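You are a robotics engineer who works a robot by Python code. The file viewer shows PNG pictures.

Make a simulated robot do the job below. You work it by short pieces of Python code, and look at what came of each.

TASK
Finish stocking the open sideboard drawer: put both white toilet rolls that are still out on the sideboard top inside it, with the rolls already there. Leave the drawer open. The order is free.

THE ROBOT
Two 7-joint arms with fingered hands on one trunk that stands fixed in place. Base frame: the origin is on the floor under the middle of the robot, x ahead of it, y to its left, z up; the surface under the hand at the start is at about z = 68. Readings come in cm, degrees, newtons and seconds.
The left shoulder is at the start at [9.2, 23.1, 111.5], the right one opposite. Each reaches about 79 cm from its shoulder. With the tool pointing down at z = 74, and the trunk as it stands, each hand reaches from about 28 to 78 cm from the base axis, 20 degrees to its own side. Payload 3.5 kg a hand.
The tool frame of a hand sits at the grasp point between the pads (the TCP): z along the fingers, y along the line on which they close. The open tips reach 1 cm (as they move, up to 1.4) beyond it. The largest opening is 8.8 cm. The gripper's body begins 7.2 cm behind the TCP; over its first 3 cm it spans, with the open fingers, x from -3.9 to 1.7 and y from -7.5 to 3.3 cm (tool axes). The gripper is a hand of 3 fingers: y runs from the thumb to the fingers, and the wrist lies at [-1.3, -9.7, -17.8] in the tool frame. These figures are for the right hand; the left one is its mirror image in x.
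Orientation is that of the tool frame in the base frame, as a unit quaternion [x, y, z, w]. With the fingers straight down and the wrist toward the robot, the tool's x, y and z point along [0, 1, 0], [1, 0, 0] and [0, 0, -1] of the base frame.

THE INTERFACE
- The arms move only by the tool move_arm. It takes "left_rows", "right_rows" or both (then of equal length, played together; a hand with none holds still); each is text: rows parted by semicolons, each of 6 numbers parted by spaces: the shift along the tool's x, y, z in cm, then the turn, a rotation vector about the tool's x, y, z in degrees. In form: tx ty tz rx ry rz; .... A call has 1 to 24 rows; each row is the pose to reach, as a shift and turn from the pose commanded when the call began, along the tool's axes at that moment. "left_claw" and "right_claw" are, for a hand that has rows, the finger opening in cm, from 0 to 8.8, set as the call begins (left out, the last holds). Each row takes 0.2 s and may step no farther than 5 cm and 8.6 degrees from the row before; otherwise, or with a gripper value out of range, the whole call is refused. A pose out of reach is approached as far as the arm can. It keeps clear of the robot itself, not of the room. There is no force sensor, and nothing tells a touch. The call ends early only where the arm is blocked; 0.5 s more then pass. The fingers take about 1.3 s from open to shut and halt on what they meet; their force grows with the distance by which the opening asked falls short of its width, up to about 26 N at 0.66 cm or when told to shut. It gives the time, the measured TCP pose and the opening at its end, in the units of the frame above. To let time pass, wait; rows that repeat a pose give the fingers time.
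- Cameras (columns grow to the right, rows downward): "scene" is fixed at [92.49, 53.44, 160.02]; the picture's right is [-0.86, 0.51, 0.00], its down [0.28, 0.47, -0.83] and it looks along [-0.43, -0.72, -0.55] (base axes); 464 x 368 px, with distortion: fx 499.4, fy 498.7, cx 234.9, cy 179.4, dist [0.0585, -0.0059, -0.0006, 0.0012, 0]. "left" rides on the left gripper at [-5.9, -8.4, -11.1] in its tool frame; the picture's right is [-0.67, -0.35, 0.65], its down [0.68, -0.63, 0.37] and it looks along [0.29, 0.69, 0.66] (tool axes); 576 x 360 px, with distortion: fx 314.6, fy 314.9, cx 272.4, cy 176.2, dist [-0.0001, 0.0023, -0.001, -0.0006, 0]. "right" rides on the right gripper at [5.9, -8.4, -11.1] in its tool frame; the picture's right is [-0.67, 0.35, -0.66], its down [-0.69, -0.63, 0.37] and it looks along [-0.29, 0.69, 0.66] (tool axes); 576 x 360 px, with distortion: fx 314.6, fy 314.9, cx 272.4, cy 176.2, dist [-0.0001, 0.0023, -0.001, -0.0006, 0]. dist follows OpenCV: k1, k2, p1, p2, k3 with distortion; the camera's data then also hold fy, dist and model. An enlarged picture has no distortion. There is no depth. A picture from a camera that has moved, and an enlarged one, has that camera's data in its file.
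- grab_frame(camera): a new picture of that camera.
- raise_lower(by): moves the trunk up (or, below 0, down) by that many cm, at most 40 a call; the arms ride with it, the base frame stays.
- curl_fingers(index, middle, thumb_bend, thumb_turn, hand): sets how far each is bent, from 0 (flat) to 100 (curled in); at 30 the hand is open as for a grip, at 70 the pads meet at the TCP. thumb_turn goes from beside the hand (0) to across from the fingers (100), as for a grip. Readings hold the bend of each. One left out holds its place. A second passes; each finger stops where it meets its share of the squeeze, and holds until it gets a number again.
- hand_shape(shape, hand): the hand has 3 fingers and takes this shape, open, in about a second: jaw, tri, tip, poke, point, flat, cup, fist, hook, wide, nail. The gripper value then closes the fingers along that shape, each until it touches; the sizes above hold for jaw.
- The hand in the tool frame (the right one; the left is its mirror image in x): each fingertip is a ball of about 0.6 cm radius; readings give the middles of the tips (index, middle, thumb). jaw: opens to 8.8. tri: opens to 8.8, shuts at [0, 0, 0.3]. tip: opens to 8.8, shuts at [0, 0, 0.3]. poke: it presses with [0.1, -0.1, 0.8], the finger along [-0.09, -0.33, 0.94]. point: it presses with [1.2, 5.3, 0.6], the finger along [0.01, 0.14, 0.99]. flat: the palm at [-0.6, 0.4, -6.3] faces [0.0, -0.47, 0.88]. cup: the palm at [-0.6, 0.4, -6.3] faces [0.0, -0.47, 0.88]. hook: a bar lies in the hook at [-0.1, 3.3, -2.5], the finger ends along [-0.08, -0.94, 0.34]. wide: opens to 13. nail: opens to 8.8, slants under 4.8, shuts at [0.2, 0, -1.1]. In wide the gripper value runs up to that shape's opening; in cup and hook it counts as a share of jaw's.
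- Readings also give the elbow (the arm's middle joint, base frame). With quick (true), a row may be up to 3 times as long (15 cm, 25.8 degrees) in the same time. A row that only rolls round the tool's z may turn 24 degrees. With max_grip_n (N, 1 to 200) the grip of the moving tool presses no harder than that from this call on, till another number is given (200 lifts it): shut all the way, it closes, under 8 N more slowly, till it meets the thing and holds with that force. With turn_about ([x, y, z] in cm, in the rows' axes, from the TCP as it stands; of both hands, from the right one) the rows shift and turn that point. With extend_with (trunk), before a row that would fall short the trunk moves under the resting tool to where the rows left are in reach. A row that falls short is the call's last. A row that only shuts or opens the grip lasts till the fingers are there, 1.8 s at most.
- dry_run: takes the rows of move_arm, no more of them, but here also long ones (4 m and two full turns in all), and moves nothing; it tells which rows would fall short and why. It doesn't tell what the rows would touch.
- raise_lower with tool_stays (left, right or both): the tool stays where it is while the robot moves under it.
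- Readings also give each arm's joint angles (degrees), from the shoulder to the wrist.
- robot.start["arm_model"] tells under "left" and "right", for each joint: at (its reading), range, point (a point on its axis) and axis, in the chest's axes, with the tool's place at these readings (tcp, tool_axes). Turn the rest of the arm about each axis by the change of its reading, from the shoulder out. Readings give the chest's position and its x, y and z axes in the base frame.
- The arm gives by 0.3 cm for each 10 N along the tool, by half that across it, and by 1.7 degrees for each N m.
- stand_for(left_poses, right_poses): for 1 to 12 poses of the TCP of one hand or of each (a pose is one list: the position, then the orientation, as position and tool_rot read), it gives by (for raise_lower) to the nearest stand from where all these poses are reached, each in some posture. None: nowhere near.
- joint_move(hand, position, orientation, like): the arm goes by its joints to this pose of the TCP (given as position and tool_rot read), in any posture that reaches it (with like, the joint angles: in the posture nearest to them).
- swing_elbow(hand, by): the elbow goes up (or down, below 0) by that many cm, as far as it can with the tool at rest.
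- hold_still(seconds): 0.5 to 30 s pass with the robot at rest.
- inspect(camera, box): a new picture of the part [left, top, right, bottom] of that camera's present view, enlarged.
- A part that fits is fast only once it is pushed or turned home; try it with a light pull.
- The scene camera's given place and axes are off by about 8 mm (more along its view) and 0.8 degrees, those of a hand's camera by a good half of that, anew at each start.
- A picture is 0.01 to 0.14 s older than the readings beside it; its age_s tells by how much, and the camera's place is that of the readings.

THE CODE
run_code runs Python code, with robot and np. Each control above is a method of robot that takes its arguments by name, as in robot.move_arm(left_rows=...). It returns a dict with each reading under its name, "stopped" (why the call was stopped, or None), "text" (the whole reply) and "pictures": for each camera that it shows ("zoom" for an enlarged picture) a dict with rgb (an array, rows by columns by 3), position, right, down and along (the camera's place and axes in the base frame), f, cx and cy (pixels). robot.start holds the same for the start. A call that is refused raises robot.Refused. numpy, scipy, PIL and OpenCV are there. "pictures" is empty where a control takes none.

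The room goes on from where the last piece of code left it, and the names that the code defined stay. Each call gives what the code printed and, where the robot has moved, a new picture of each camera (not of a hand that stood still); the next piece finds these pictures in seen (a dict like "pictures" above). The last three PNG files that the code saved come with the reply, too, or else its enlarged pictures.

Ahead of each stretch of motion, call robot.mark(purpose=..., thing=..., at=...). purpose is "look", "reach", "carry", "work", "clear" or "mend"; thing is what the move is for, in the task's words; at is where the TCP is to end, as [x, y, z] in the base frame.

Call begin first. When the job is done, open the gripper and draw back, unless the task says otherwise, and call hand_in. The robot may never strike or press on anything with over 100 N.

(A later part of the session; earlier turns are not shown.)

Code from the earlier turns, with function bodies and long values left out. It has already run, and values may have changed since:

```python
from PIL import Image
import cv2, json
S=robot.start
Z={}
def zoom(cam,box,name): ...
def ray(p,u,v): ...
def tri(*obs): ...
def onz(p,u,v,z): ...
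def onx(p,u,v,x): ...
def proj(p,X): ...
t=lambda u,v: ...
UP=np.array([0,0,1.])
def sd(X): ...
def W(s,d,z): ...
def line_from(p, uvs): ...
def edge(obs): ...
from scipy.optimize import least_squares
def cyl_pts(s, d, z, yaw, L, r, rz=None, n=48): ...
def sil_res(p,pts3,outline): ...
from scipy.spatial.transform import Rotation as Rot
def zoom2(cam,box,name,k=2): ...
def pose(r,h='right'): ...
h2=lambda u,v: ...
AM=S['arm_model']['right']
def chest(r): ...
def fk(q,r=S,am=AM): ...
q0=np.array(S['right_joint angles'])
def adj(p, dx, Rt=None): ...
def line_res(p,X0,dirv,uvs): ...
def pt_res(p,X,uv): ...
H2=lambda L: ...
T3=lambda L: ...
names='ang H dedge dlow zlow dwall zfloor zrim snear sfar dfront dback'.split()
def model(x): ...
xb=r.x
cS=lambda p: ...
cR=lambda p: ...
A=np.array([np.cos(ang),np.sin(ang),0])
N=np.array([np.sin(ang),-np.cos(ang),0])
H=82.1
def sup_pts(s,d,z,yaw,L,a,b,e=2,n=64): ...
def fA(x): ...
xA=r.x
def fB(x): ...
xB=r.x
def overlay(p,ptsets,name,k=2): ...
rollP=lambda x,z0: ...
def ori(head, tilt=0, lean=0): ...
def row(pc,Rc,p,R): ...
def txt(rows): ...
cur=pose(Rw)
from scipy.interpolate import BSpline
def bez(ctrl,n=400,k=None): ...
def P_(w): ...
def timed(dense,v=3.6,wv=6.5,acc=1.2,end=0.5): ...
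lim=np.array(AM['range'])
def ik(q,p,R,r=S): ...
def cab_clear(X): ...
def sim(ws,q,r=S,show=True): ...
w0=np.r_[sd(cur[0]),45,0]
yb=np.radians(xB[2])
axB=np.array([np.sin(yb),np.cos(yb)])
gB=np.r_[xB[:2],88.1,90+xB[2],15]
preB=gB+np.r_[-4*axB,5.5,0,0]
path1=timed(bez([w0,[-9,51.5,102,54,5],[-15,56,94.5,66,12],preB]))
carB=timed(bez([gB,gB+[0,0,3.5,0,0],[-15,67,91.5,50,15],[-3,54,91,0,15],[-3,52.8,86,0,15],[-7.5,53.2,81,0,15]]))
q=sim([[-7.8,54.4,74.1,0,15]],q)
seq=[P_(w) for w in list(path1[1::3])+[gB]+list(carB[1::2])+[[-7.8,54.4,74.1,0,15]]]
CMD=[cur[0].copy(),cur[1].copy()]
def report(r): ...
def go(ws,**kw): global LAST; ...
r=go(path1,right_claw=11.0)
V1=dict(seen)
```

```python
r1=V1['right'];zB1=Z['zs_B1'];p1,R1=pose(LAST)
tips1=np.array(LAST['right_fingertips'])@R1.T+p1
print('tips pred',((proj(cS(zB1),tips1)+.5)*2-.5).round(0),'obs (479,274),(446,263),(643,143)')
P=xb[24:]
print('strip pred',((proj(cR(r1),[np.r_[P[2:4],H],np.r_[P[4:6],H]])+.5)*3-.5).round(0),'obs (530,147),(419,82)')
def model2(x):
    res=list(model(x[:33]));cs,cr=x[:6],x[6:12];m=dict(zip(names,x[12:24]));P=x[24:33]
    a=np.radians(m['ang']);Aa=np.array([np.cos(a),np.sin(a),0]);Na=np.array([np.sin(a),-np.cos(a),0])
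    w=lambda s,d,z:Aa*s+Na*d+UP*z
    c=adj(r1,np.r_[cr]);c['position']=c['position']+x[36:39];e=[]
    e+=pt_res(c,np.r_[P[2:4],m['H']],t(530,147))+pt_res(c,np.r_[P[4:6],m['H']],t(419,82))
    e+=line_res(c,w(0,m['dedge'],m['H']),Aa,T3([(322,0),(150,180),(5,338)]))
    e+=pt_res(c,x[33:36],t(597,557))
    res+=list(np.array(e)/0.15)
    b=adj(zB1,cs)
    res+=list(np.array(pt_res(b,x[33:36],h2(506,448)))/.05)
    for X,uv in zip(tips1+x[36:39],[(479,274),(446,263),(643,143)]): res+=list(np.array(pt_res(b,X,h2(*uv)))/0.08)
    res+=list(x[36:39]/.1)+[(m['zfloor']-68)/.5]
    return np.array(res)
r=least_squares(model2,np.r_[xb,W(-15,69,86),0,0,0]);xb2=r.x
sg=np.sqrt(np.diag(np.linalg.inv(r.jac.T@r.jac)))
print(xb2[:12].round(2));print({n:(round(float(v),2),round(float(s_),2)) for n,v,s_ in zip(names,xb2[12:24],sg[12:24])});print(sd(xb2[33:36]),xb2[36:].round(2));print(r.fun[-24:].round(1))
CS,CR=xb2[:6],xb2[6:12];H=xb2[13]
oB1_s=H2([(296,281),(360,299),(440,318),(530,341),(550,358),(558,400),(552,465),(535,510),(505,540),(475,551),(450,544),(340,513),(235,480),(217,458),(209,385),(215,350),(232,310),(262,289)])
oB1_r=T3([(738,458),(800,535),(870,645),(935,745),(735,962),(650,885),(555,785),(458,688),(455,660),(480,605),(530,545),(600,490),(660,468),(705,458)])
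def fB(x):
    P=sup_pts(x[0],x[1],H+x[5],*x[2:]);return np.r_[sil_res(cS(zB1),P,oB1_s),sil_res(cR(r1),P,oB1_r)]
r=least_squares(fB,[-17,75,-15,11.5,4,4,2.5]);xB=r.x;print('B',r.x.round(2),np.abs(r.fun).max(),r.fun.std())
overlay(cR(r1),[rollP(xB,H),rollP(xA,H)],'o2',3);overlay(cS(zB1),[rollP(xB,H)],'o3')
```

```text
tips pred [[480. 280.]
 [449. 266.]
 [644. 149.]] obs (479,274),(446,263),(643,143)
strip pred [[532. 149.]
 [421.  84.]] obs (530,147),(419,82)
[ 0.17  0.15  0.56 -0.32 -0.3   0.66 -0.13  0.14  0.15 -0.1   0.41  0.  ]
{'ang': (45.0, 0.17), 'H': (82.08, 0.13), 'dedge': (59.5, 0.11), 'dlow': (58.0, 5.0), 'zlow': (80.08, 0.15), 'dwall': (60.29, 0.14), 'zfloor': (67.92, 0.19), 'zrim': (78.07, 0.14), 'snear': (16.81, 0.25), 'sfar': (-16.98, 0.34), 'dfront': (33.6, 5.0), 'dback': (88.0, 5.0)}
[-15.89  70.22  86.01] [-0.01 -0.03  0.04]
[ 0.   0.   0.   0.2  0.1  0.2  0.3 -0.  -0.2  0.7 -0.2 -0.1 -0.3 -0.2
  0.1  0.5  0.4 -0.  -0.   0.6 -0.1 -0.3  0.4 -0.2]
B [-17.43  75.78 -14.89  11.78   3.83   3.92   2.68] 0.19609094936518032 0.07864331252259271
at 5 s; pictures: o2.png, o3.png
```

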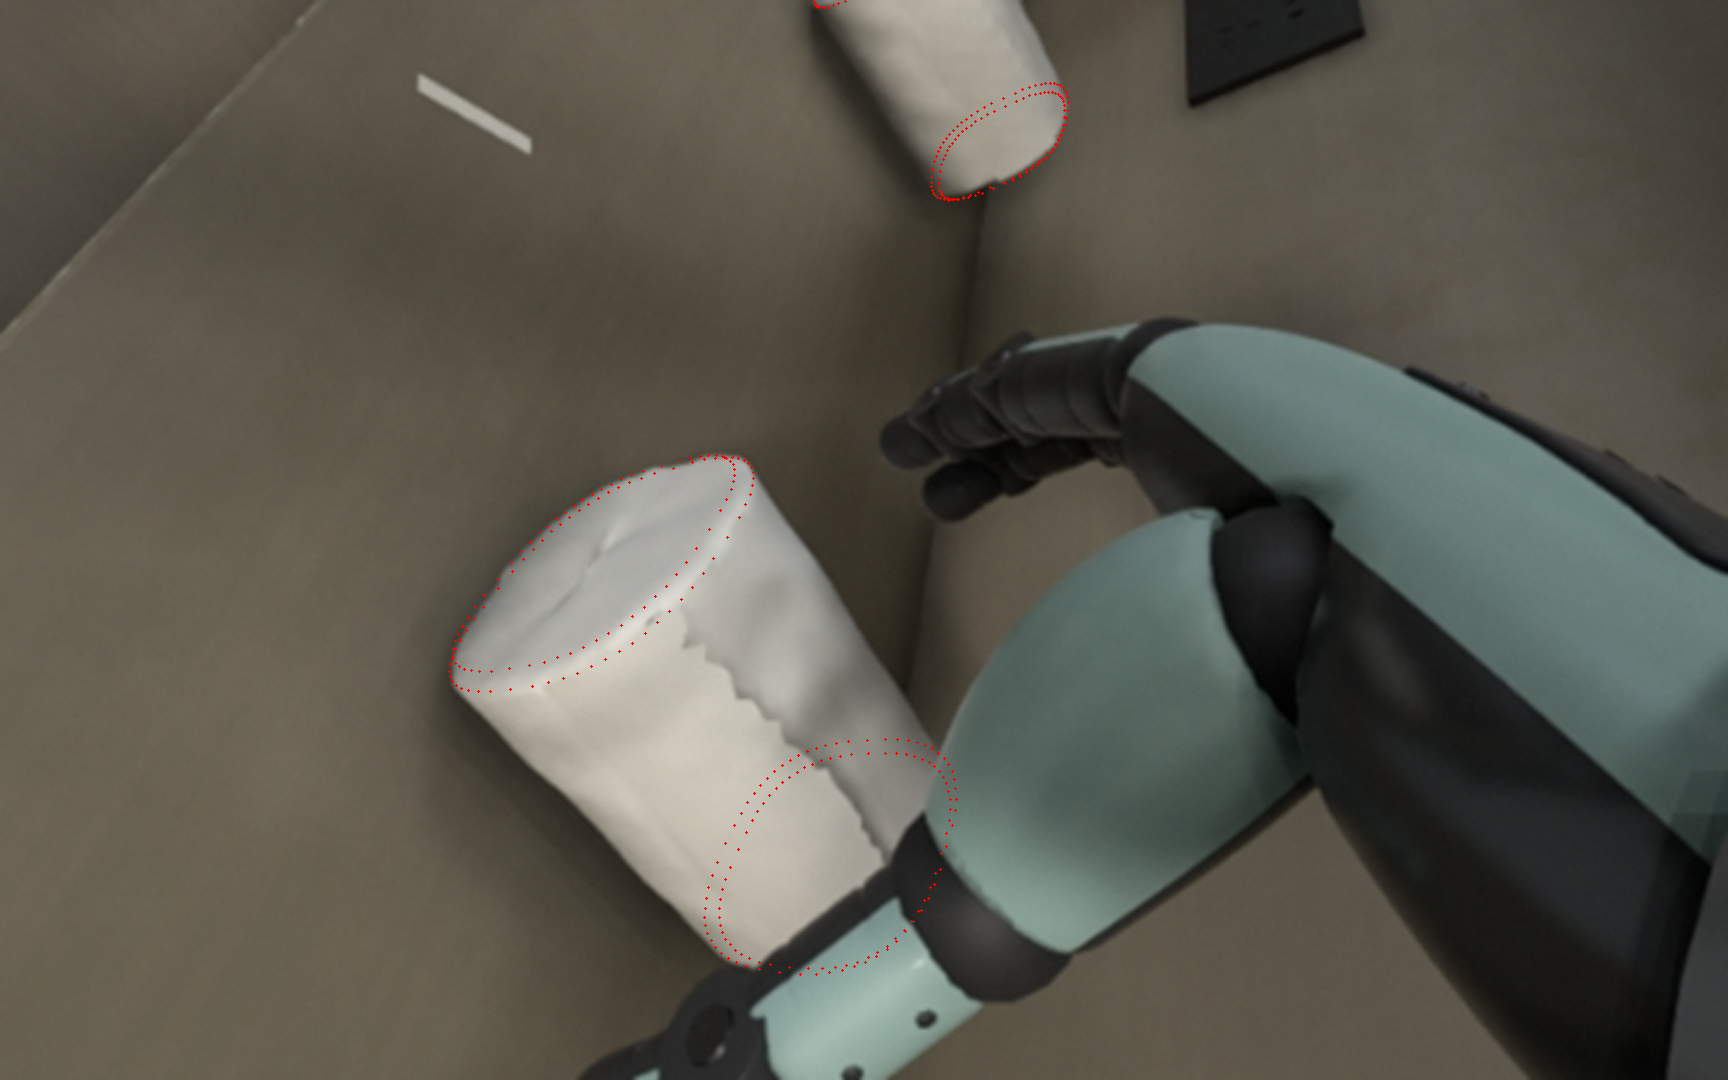

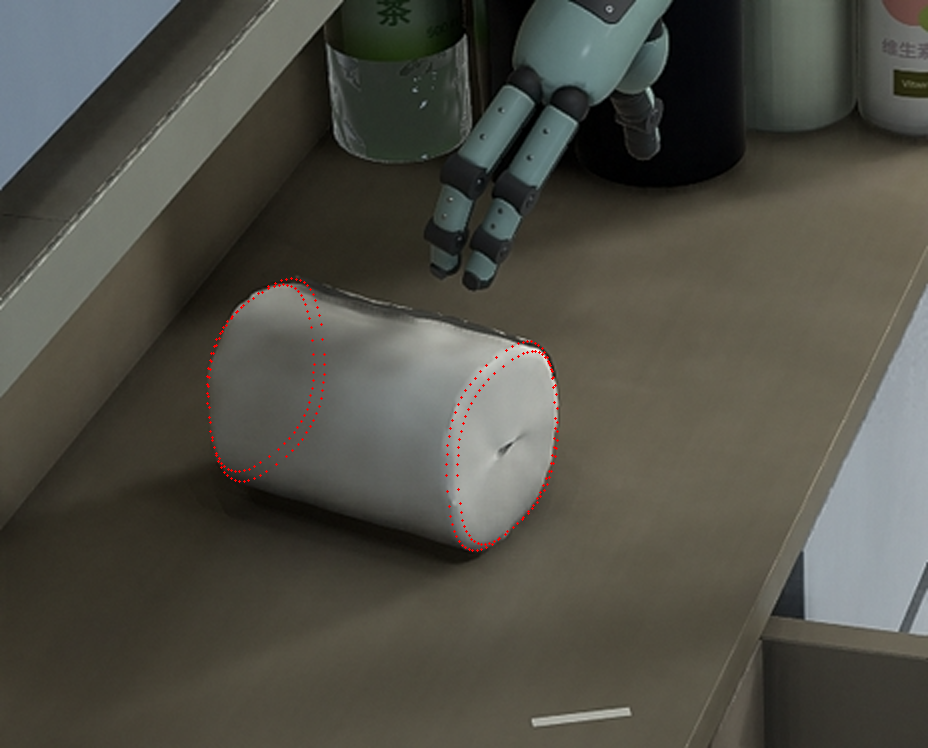

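```python
f=robot.grab_frame(camera='scene')['pictures']['scene']['rgb'].astype(float)
print('change at roll',np.abs(cv2.GaussianBlur(f-V1['scene']['rgb'],(5,5),0))[120:170,150:210].max())
CMD[0]=p1.copy()
wc=np.r_[sd(p1),preB[3:]]
yb=np.radians(xB[2]);axB=np.array([np.sin(yb),np.cos(yb)])
gB=np.r_[xB[:2]+0.1*axB,88.0,90+xB[2],15]
path2=timed(bez([wc,gB+np.r_[-3*axB,5.2,0,0],gB+np.r_[-.8*axB,3,0,0],gB]),v=2.4,acc=1.0,end=.5)
print(path2.round(1))
robot.mark(purpose='reach',thing='white toilet roll on the right of the sideboard top',at=[float(v) for v in W(*gB[:3]).round(1)])
r=go(path2)
V2=dict(seen)
zoom2('scene',[140,90,240,190],'zs_B2')
```

```text
change at roll 1.5859375
[[-19.9  69.8  93.6  74.1  15. ]
 [-18.8  71.2  93.3  74.5  15. ]
 [-17.8  72.9  92.4  74.9  15. ]
 [-17.3  74.5  90.9  75.1  15. ]
 [-17.3  75.4  89.5  75.1  15. ]
 [-17.4  75.8  88.4  75.1  15. ]
 [-17.5  75.9  88.   75.1  15. ]]
t 6.5 stopped None tcp [-17.53  76.02  88.06] cmd [-17.45  75.88  88.  ] rot err [-0.2  0.1  0. ] w 11.04 bend [22.0, 23.0, 0.0, 100.0] tips [[0.51, 6.11, -0.48], [-0.9, 6.11, -0.34], [0.03, -6.1, -0.45]] q [18.9, 53.2, 52.1, 76.4, 100.3, -118.3, -28.8] elbow [-24.71  44.55  93.14] chest [3.54, -0.23, 109.49]
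at 7 s; pictures: scene, right, zs_B2.png
```

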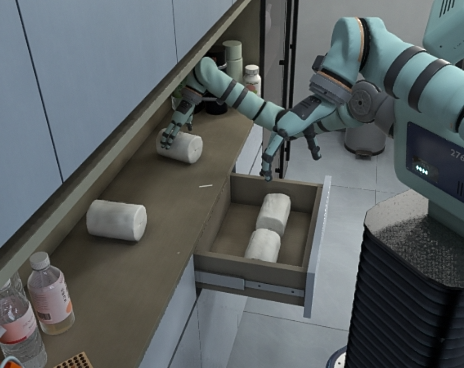

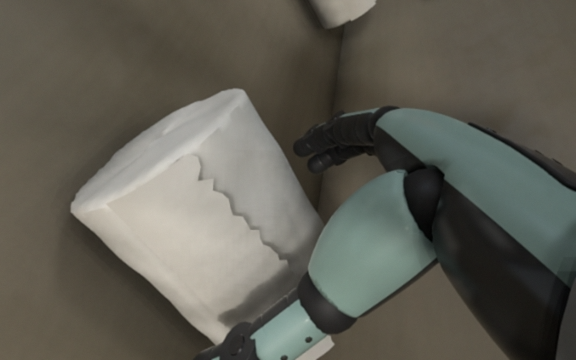

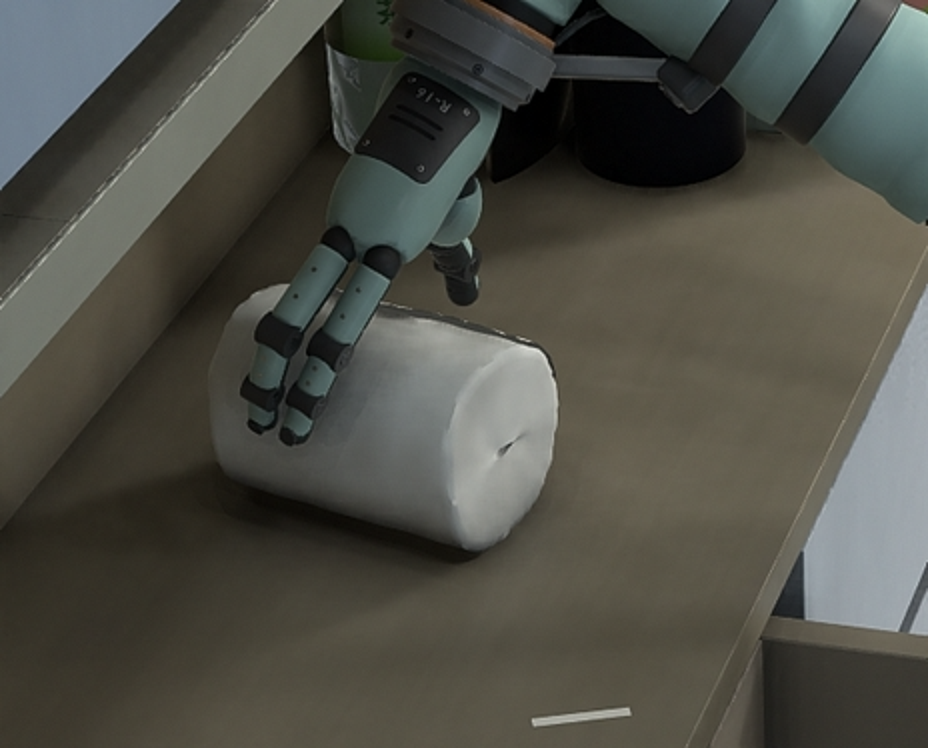

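```python
r=go([gB],right_claw=0,max_grip_n=14)
V3=dict(seen)
zoom2('scene',[140,90,240,190],'zs_B3')
```

```text
t 8.8 stopped None tcp [-17.54  76.01  88.08] cmd [-17.45  75.88  88.  ] rot err [-0.1  0.1  0. ] w 6.7 bend [33.0, 43.0, 42.0, 99.0] tips [[0.47, 4.52, 0.42], [-0.94, 3.52, 0.3], [0.08, -3.79, 0.21]] q [18.9, 53.2, 52.2, 76.5, 100.3, -118.3, -28.8] elbow [-25.2   44.32  92.58] chest [3.54, -0.23, 109.49]
at 9 s; pictures: scene, right, zs_B3.png
```

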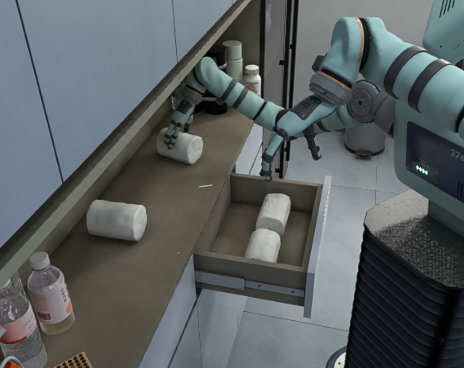

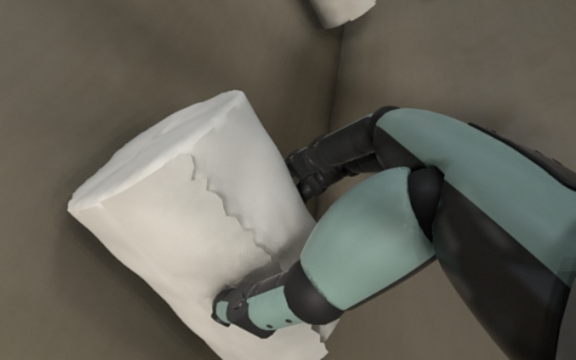

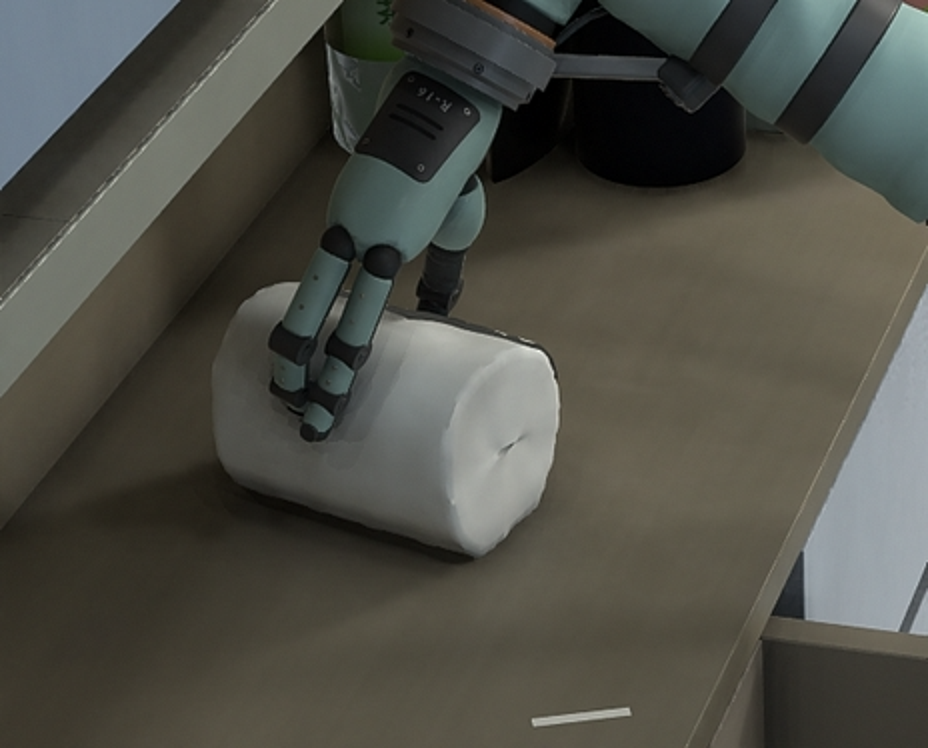

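```python
slotB=np.array([-8.0,54.5,74.0,0,15])
carB=timed(bez([gB,gB+[0,0,3.8,0,0],[-13,68,91.5,50,15],[-3,54,91,0,15],[-3,52.8,86,0,15],[-7.0,53.0,81,0,15]]),acc=1.0,wv=6.0)
print(carB.round(1))
dr=robot.dry_run(right_rows=txt([row(*CMD,*P_(w)) for w in carB]))['text'];print(dr)
if 'every row' in dr:
    robot.mark(purpose='carry',thing='white toilet roll, into the open drawer',at=[float(v) for v in W(*slotB[:3]).round(1)])
    r=go(carB[:2])
    if abs(r['right_gripper_width']-6.7)<0.4:
        r=go(carB[2:])
    V4=dict(seen)
    zoom2('scene',[185,130,315,270],'zs_B4')
```

```text
[[-17.4  75.8  89.   74.8  15. ]
 [-16.9  74.9  90.4  72.1  15. ]
 [-16.1  73.5  91.2  67.3  15. ]
 [-15.   71.7  91.5  61.6  15. ]
 [-13.9  70.   91.6  55.8  15. ]
 [-12.8  68.3  91.5  50.1  15. ]
 [-11.7  66.6  91.5  44.3  15. ]
 [-10.6  64.9  91.4  38.5  15. ]
 [ -9.5  63.2  91.3  32.8  15. ]
 [ -8.4  61.6  91.1  27.   15. ]
 [ -7.2  59.9  90.9  21.3  15. ]
 [ -6.1  58.2  90.6  15.5  15. ]
 [ -4.9  56.5  90.    9.7  15. ]
 [ -3.8  54.6  88.8   4.   15. ]
 [ -3.9  53.3  86.    0.6  15. ]
 [ -5.   53.   83.8   0.1  15. ]
 [ -6.   53.   82.3   0.   15. ]
 [ -6.7  53.   81.4   0.   15. ]
 [ -7.   53.   81.    0.   15. ]]
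every row is in reach
right fingertips at the last pose, as now bent (base frame): [[36.0, -45.5, 80.5], [34.2, -45.6, 80.8], [30.0, -40.1, 80.8]]
t 10.1 stopped None tcp [-17.    75.09  90.45] cmd [-16.92  74.95  90.43] rot err [ 0.1  0.1 -0.2] w 5.81 bend [33.0, 48.0, 46.0, 99.0] tips [[0.54, 4.59, 0.41], [-0.88, 2.96, 0.36], [-0.01, -3.15, 0.25]] q [17.6, 54.3, 52.1, 81.9, 102.2, -120.2, -20.5] elbow [-25.52  43.95  93.09] chest [3.54, -0.21, 109.47]
at 10 s; pictures: scene, right, zs_B4.png
```

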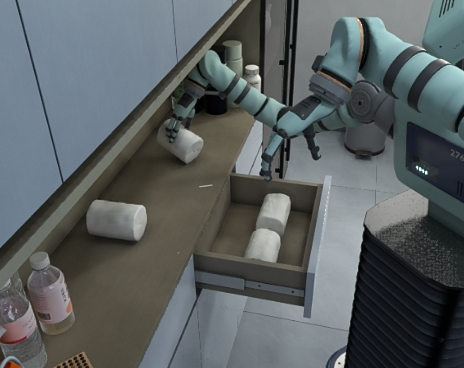

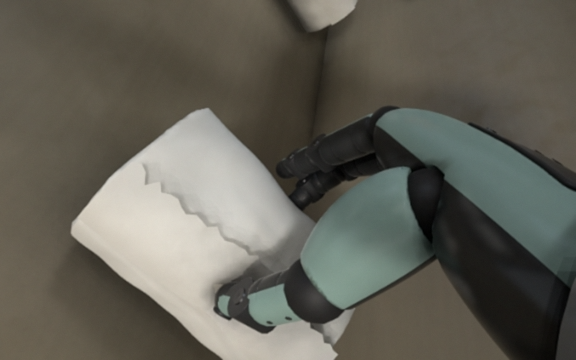

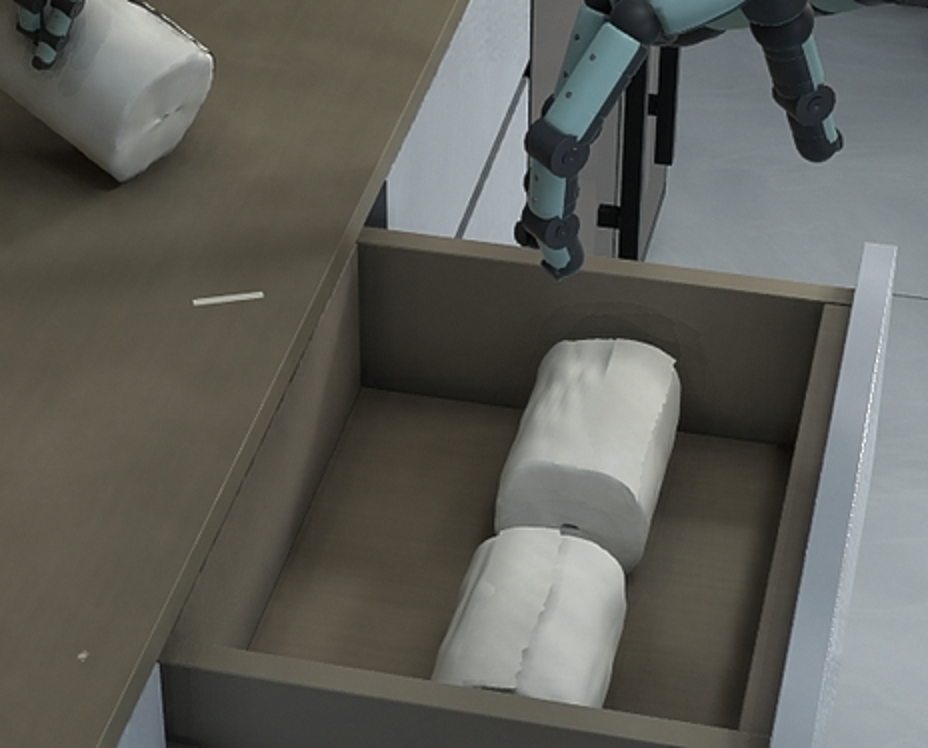

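```python
zoom2('scene',[140,90,240,190],'zs_B4b')
Image.fromarray(V4['right']['rgb']).resize((1728,1080),Image.BICUBIC).save('r4.png')
Image.fromarray(V3['right']['rgb']).resize((1728,1080),Image.BICUBIC).save('r3.png')
print(LAST['text'])
```

```text
time: 10.1
left_position: [50.02, -0.75, 116.82]
left_tool_rot: [0.707, 0.707, 0.001, -0.001]
left_gripper_width: 8.76
left_shape: jaw
left_bend: [30.0, 30.0, 30.0, 97.0]
left_fingertips: [[-0.46, 4.86, 0.17], [0.88, 4.97, 0.3], [0.01, -4.98, 0.13]]
left_joint angles: [130.5, 43.9, -72.1, 93.2, 124.8, -114.9, 116.1]
left_elbow: [33.89, 28.36, 128.08]
right_position: [41.08, -65.12, 90.45]
right_tool_rot: [0.516, 0.847, -0.068, 0.11]
right_gripper_width: 5.81
right_shape: wide
right_bend: [33.0, 48.0, 46.0, 99.0]
right_fingertips: [[0.54, 4.59, 0.41], [-0.88, 2.96, 0.36], [-0.01, -3.15, 0.25]]
right_joint angles: [17.6, 54.3, 52.1, 81.9, 102.2, -120.2, -20.5]
right_elbow: [13.03, -49.12, 93.09]
right joints allow a turn about the tool's z of: [220.0, -200.0]
trunk travel left (down, up): [-17.5, 28.0]
chest position: [3.54, -0.21, 109.47]
chest axes: [[0.9782, 0.0004, -0.2079], [0.0, 1.0, 0.0018], [0.2079, -0.0017, 0.9782]]
at 11 s; pictures: zs_B4b.png, r4.png, r3.png
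```

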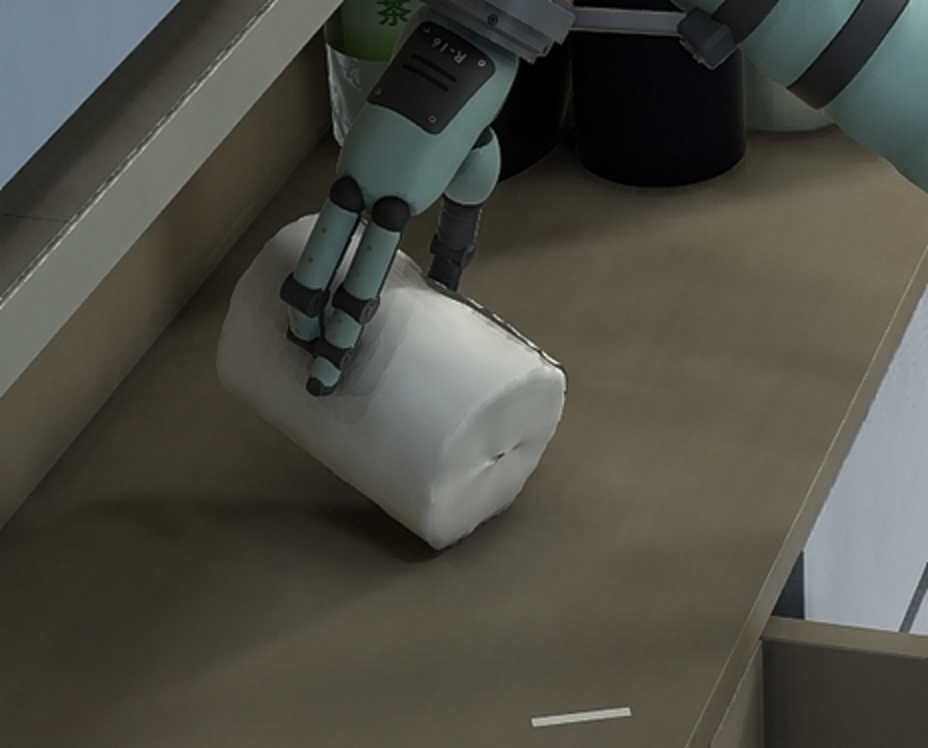

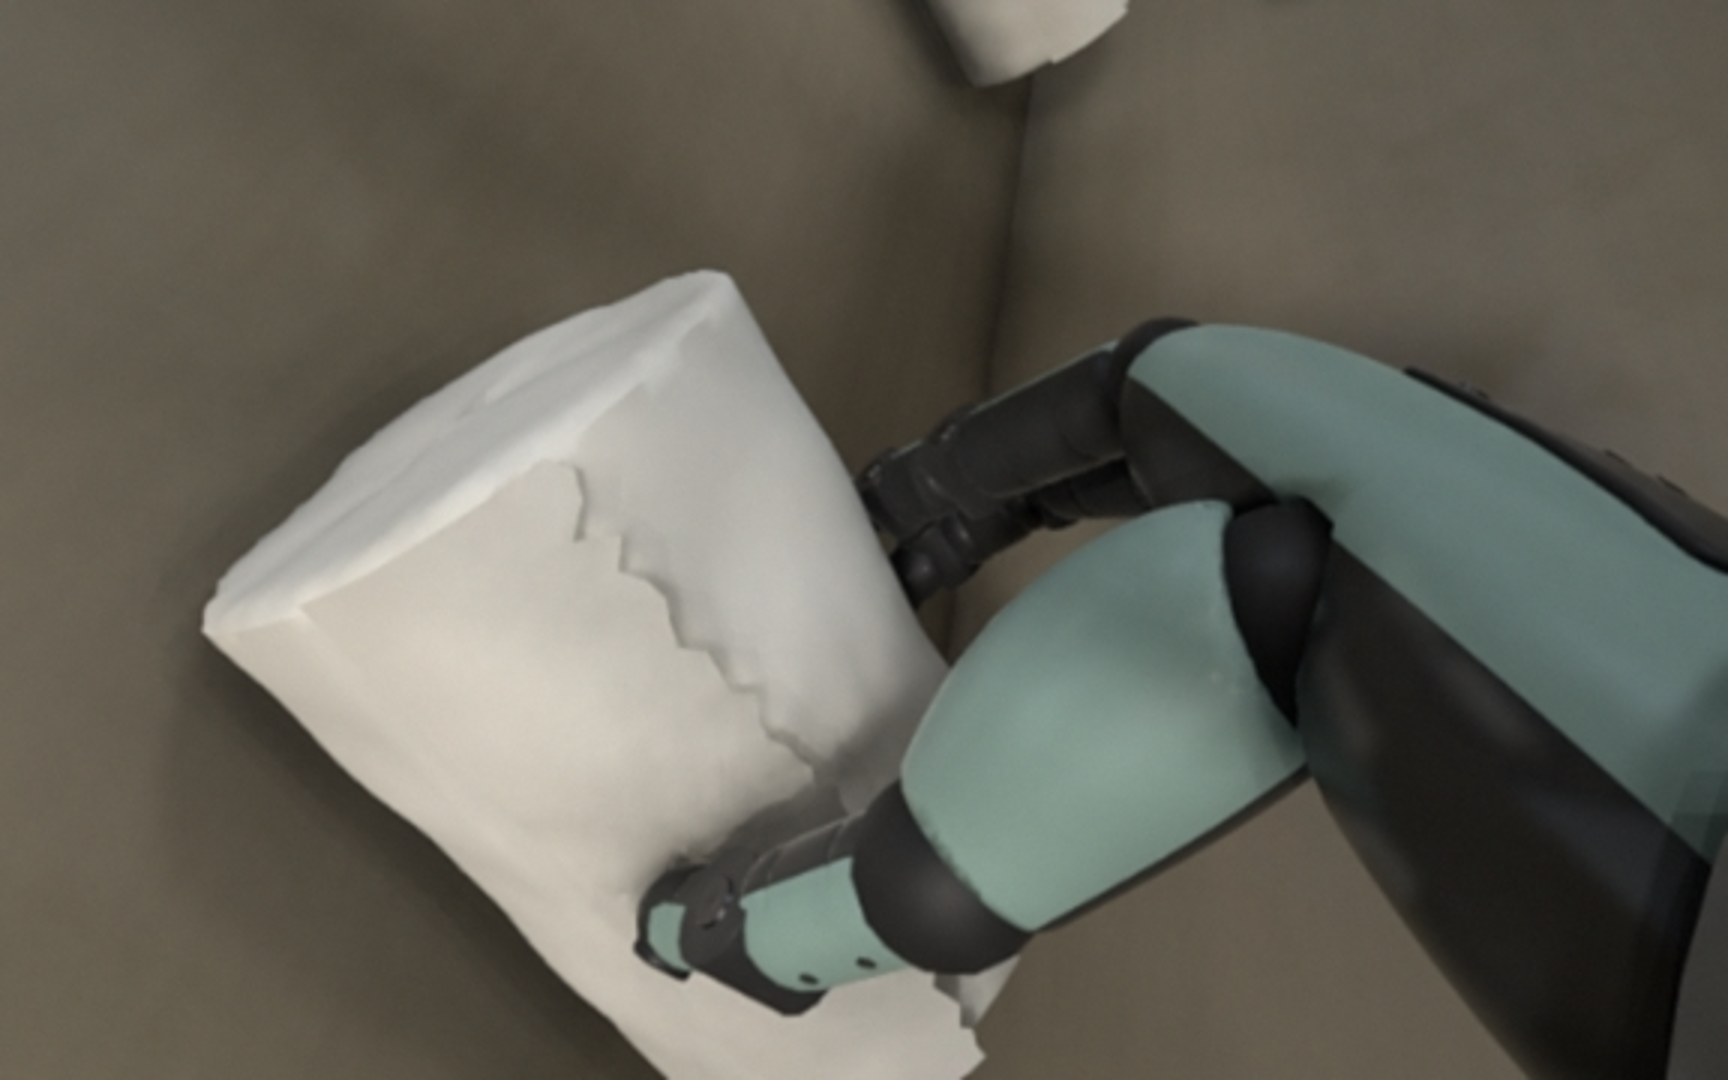

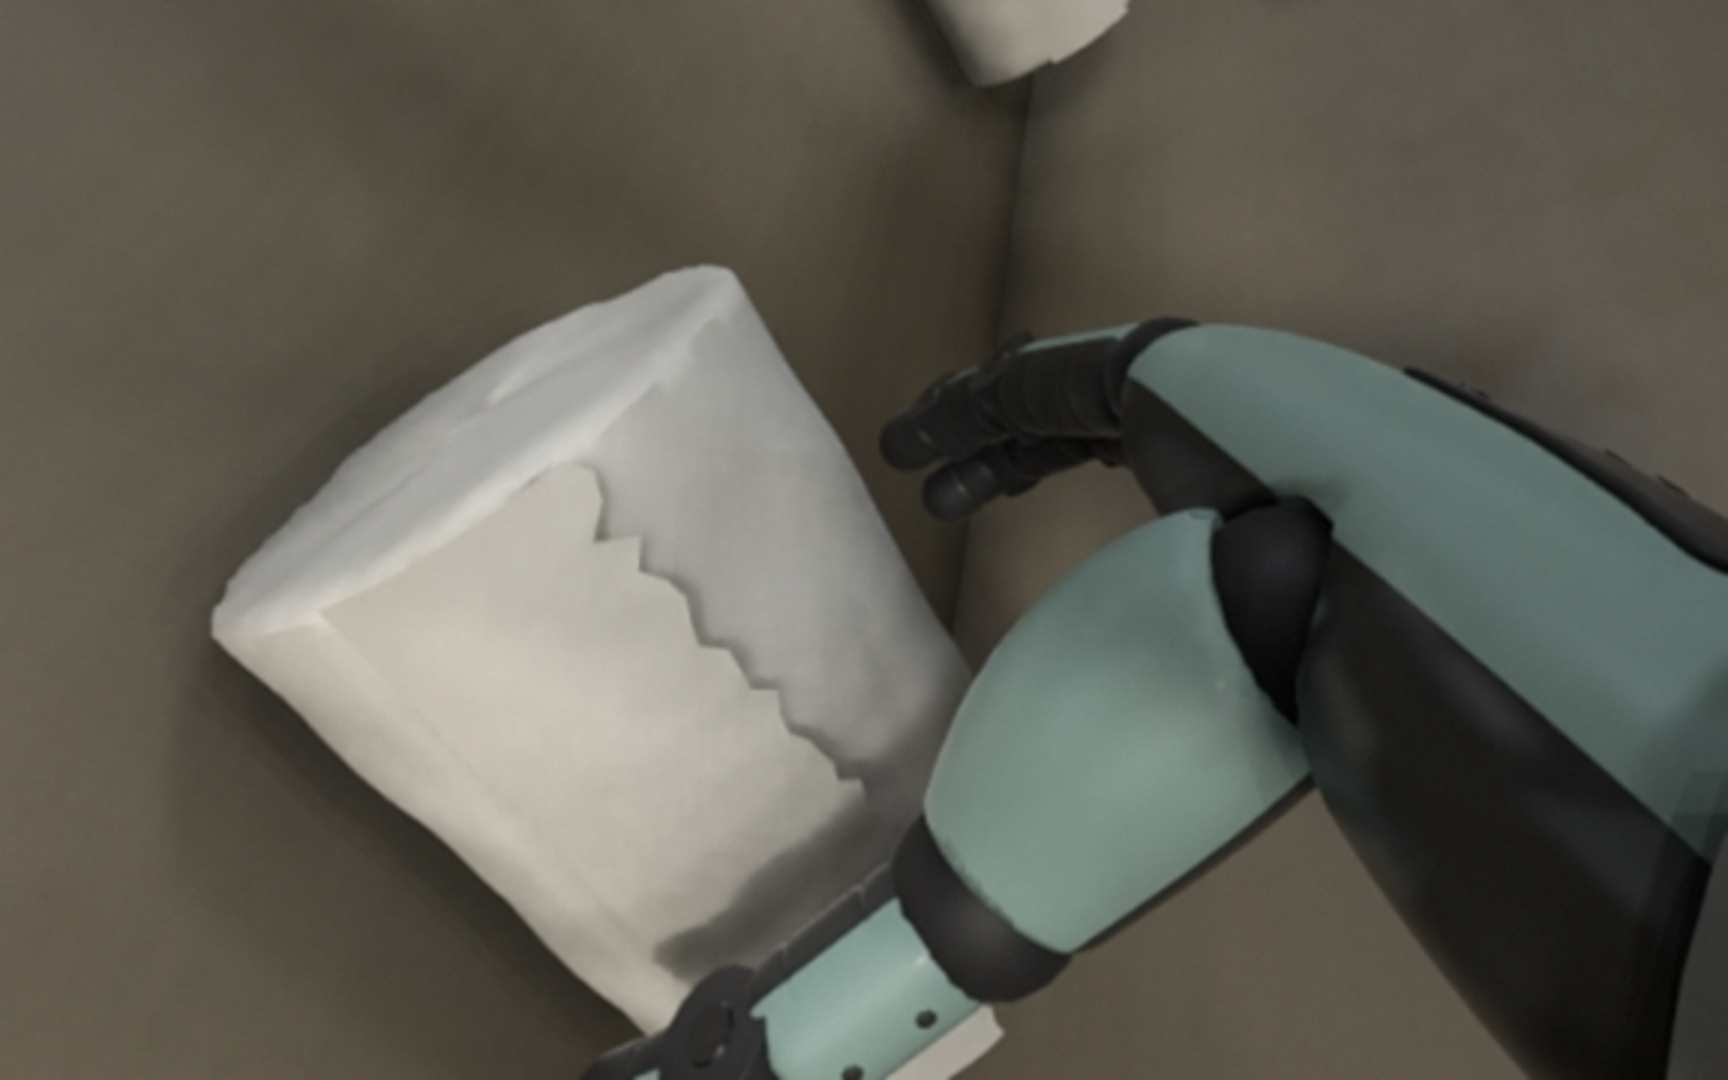

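```python
V5=dict(seen)
g=robot.grab_frame(camera='right');print(g['text'])
r5=g['pictures']['right']
Image.fromarray(r5['rgb']).resize((1728,1080),Image.BICUBIC).save('r5.png')
zoom2('right',[190,120,390,350],'zr5')
```

```text
taken
at 11 s; pictures: r5.png, zr5.png
```

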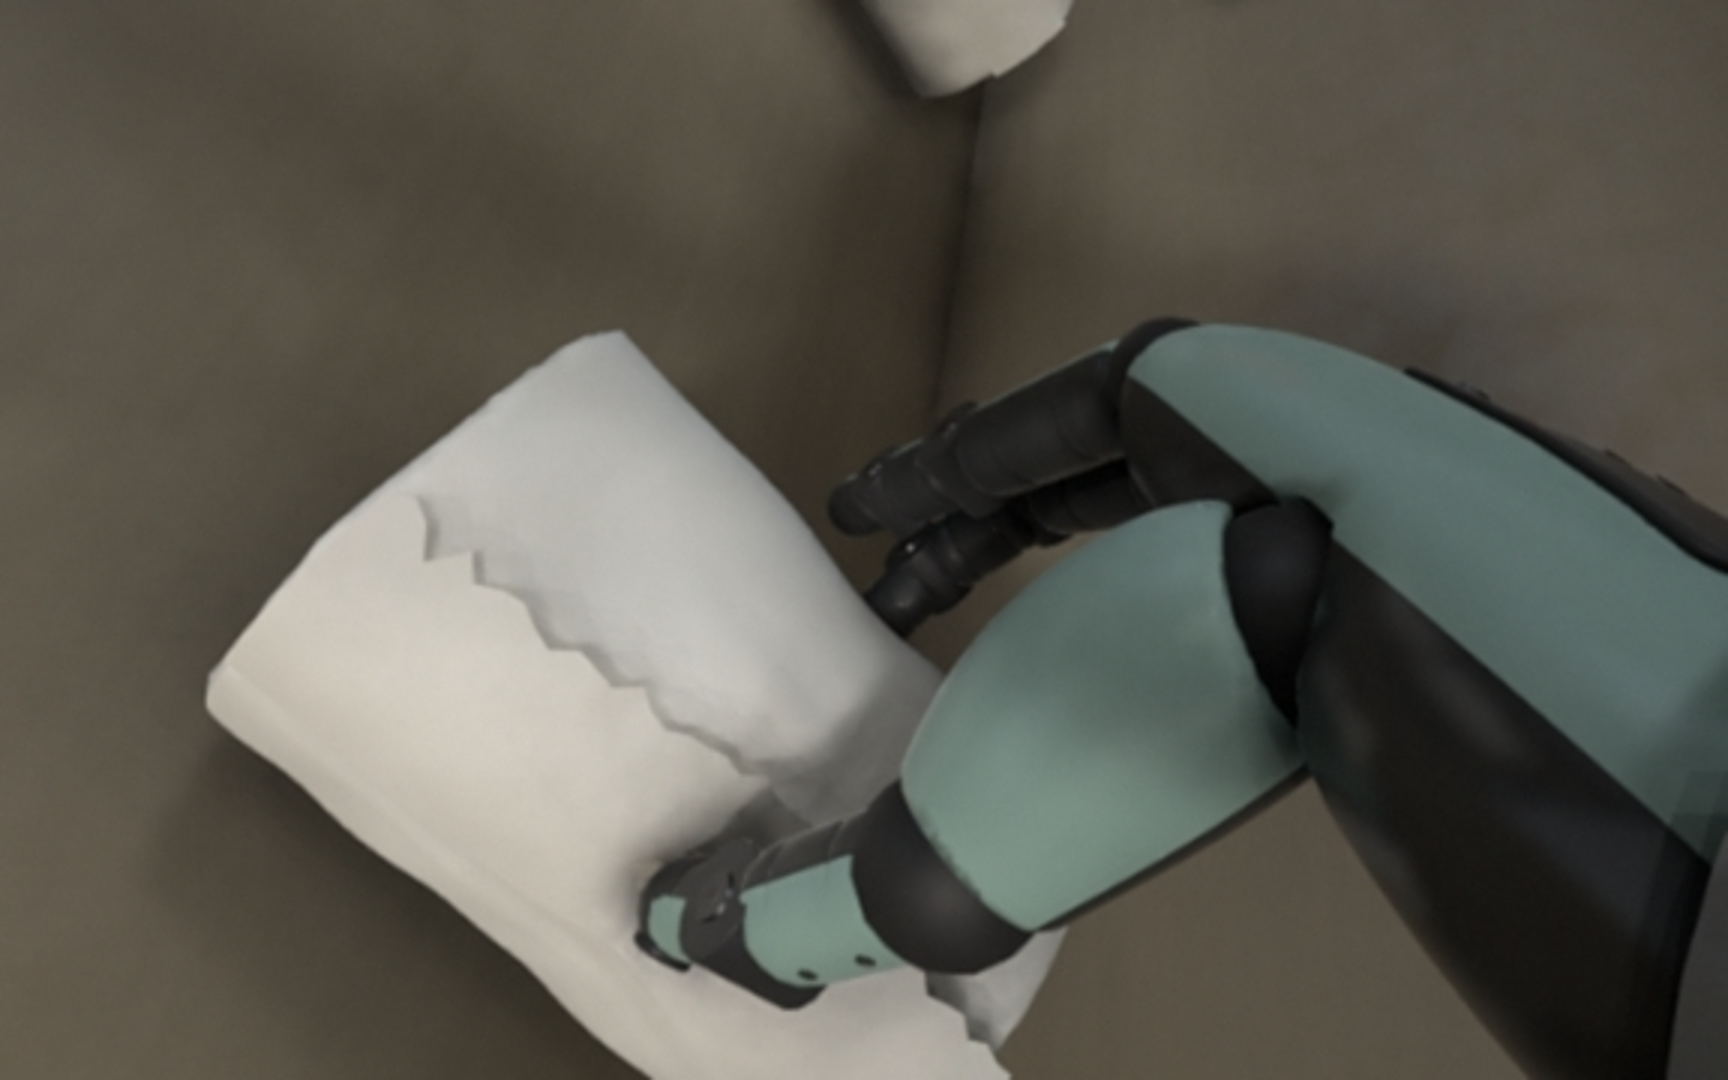

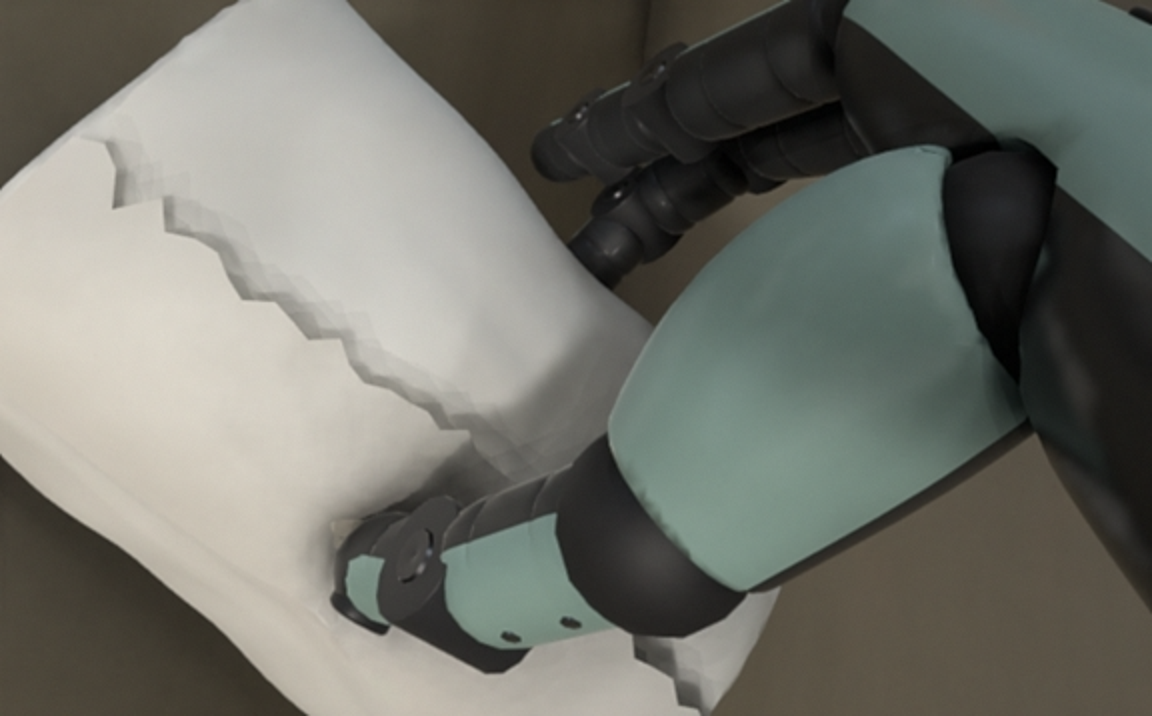

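```python
def roll6(x,dims):
    # x: s,d,z,yaw,pitch,spin
    L,a,b,e=dims
    P=sup_pts(0,0,0,0,L,a,b,e)
    R=Rot.from_rotvec(-UP*np.radians(-x[3]))*Rot.from_rotvec(A*np.radians(-x[4]))*Rot.from_rotvec(N*np.radians(x[5]))
    return R.apply(P)+W(*x[:3])
dimB=xB[3:]
o_s=H2([(318,214),(295,220),(262,250),(232,295),(218,350),(222,385),(300,450),(380,512),(436,548),(480,523),(525,485),(555,430),(565,390),(560,368),(510,328)])
o_r=T3([(622,331),(690,402),(770,485),(585,338),(500,395),(400,475),(315,545),(210,680),(208,712),(290,775),(380,855),(520,960),(640,1072),(1063,935),(1010,1030)])
zs=cS(Z['zs_B4b']);rr=cR(r5)
def f6(x): 
    P=roll6(x,dimB);return np.r_[sil_res(zs,P,o_s),sil_res(rr,P,o_r)]
best=None
for pit in(-20,20):
    r=least_squares(f6,[-17,75,88,-18,pit,0]);print(r.x.round(2),r.fun.std())
    if best is None or r.cost<best.cost:best=r
x6=best.x;P=roll6(x6,dimB);print('lowest',P[:,2].min())
p5,R5=pose(LAST);print('centre in tool',(R5.T@(W(*x6[:3])-p5)).round(2),'axis in tool',(R5.T@(P[:64].mean(0)-P.mean(0))/5.89).round(2), 'rel world',sd(W(*x6[:3])-p5))
print('extent in tool y',((P-p5)@R5)[:,1].min(),((P-p5)@R5)[:,1].max())
overlay(rr,[P],'o2',3);overlay(zs,[P],'o3')
```

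```text
[-17.45  75.44  87.64 -22.37  17.94  -1.04] 0.11204720438104822
[-17.43  75.44  87.64 -22.27  17.74  -3.25] 0.11196608797815581
lowest 82.18722577821008
centre in tool [ 0.28 -0.3   2.84] axis in tool [-1.   -0.08 -0.05] rel world [-0.43  0.34 -2.81]
extent in tool y -4.570855136766225 3.9681904027376795
at 11 s; pictures: o2.png, o3.png
```

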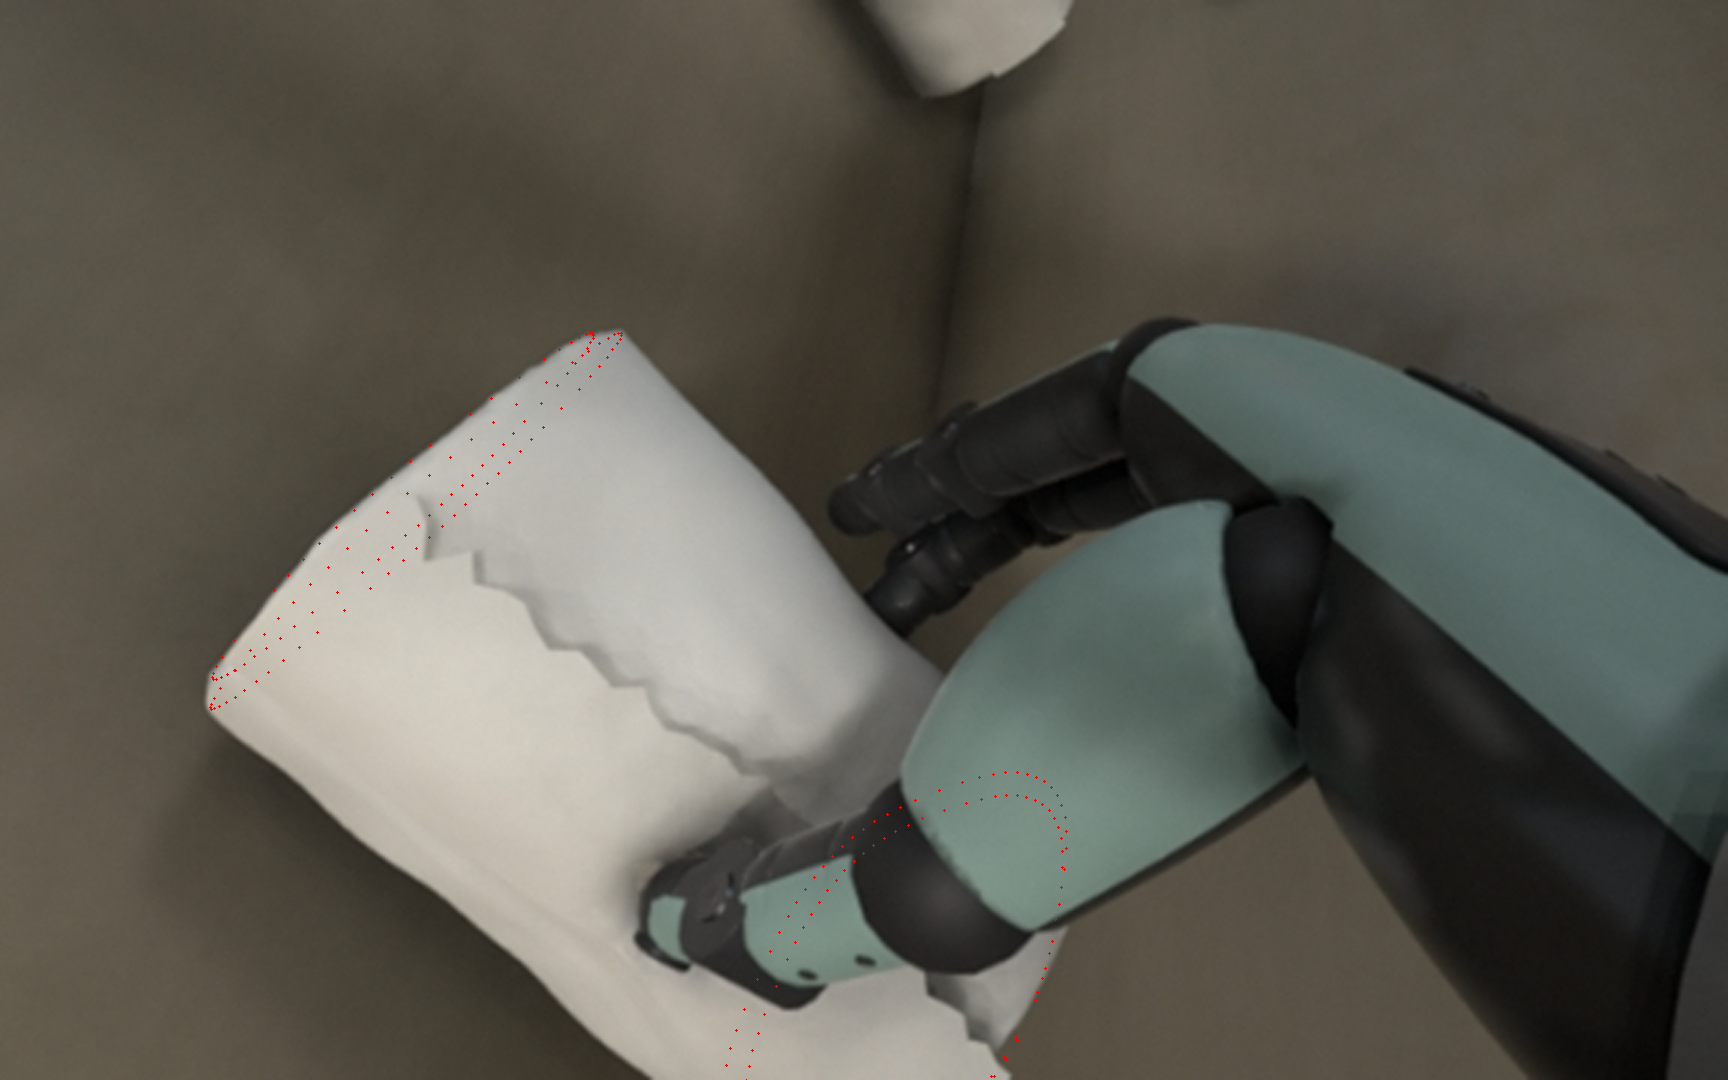

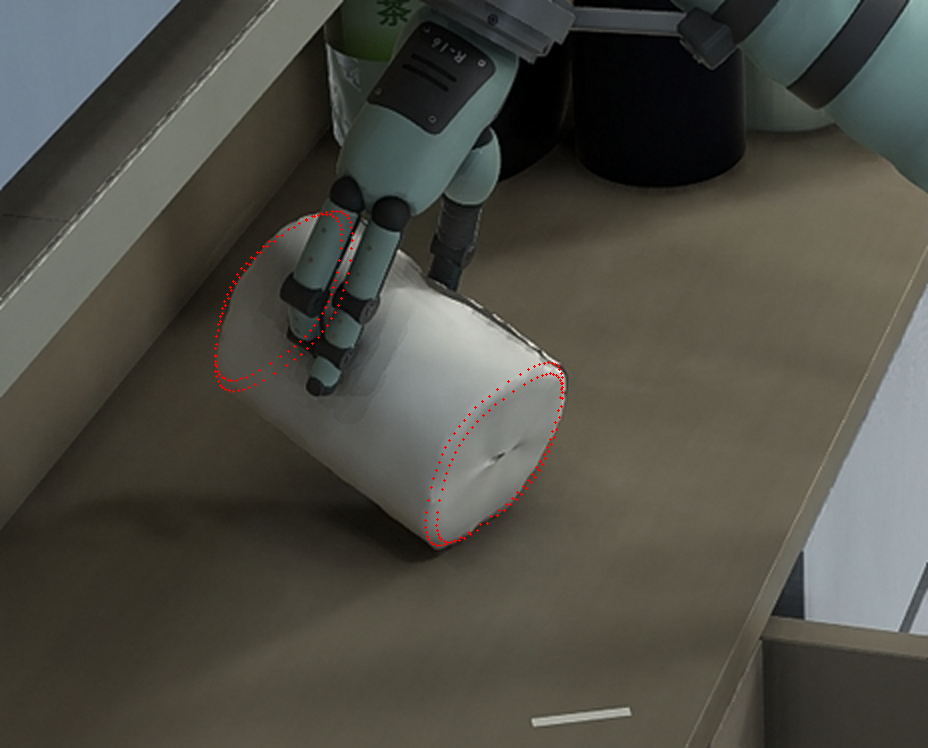

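```python
wl=carB[1].copy()
dn=np.r_[wl[:2]+1.4*np.array([np.sin(np.radians(-20)),np.cos(np.radians(-20))]),88.7,72.1,15]
robot.mark(purpose='mend',thing='white toilet roll that slid in a shallow grip: set down and grip deeper',at=[float(v) for v in W(*dn[:3]).round(1)])
r=go([wl+(dn-wl)*u for u in(.35,.75,1)])
r=go([dn],right_claw=9.6)
V6={c:robot.grab_frame(camera=c)['pictures'][c] for c in('right',)}
zoom2('scene',[140,90,240,190],'zs_B6')
Image.fromarray(V6['right']['rgb']).resize((1728,1080),Image.BICUBIC).save('r6.png')
```

```text
t 11.8 stopped None tcp [-17.4   76.36  88.75] cmd [-17.4   76.26  88.7 ] rot err [-0.1  0.1 -0.3] w 5.59 bend [33.0, 58.0, 44.0, 99.0] tips [[0.54, 4.59, 0.41], [-0.87, 1.94, 0.37], [0.01, -3.92, 0.24]] q [19.7, 53.6, 51.9, 76.9, 98.6, -117.9, -26.1] elbow [-24.55  44.51  93.02] chest [3.46, -0.24, 109.51]
t 13.2 stopped None tcp [-17.4   76.35  88.75] cmd [-17.4   76.26  88.7 ] rot err [-0.1  0.1 -0.3] w 9.57 bend [29.0, 28.0, 19.0, 98.0] tips [[0.47, 5.28, 0.07], [-0.98, 5.42, 0.12], [0.05, -5.41, -0.06]] q [19.6, 53.6, 52.0, 77.0, 98.5, -117.9, -26.1] elbow [-24.87  44.72  92.74] chest [3.45, -0.23, 109.51]
at 13 s; pictures: scene, right, zs_B6.png, r6.png
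```

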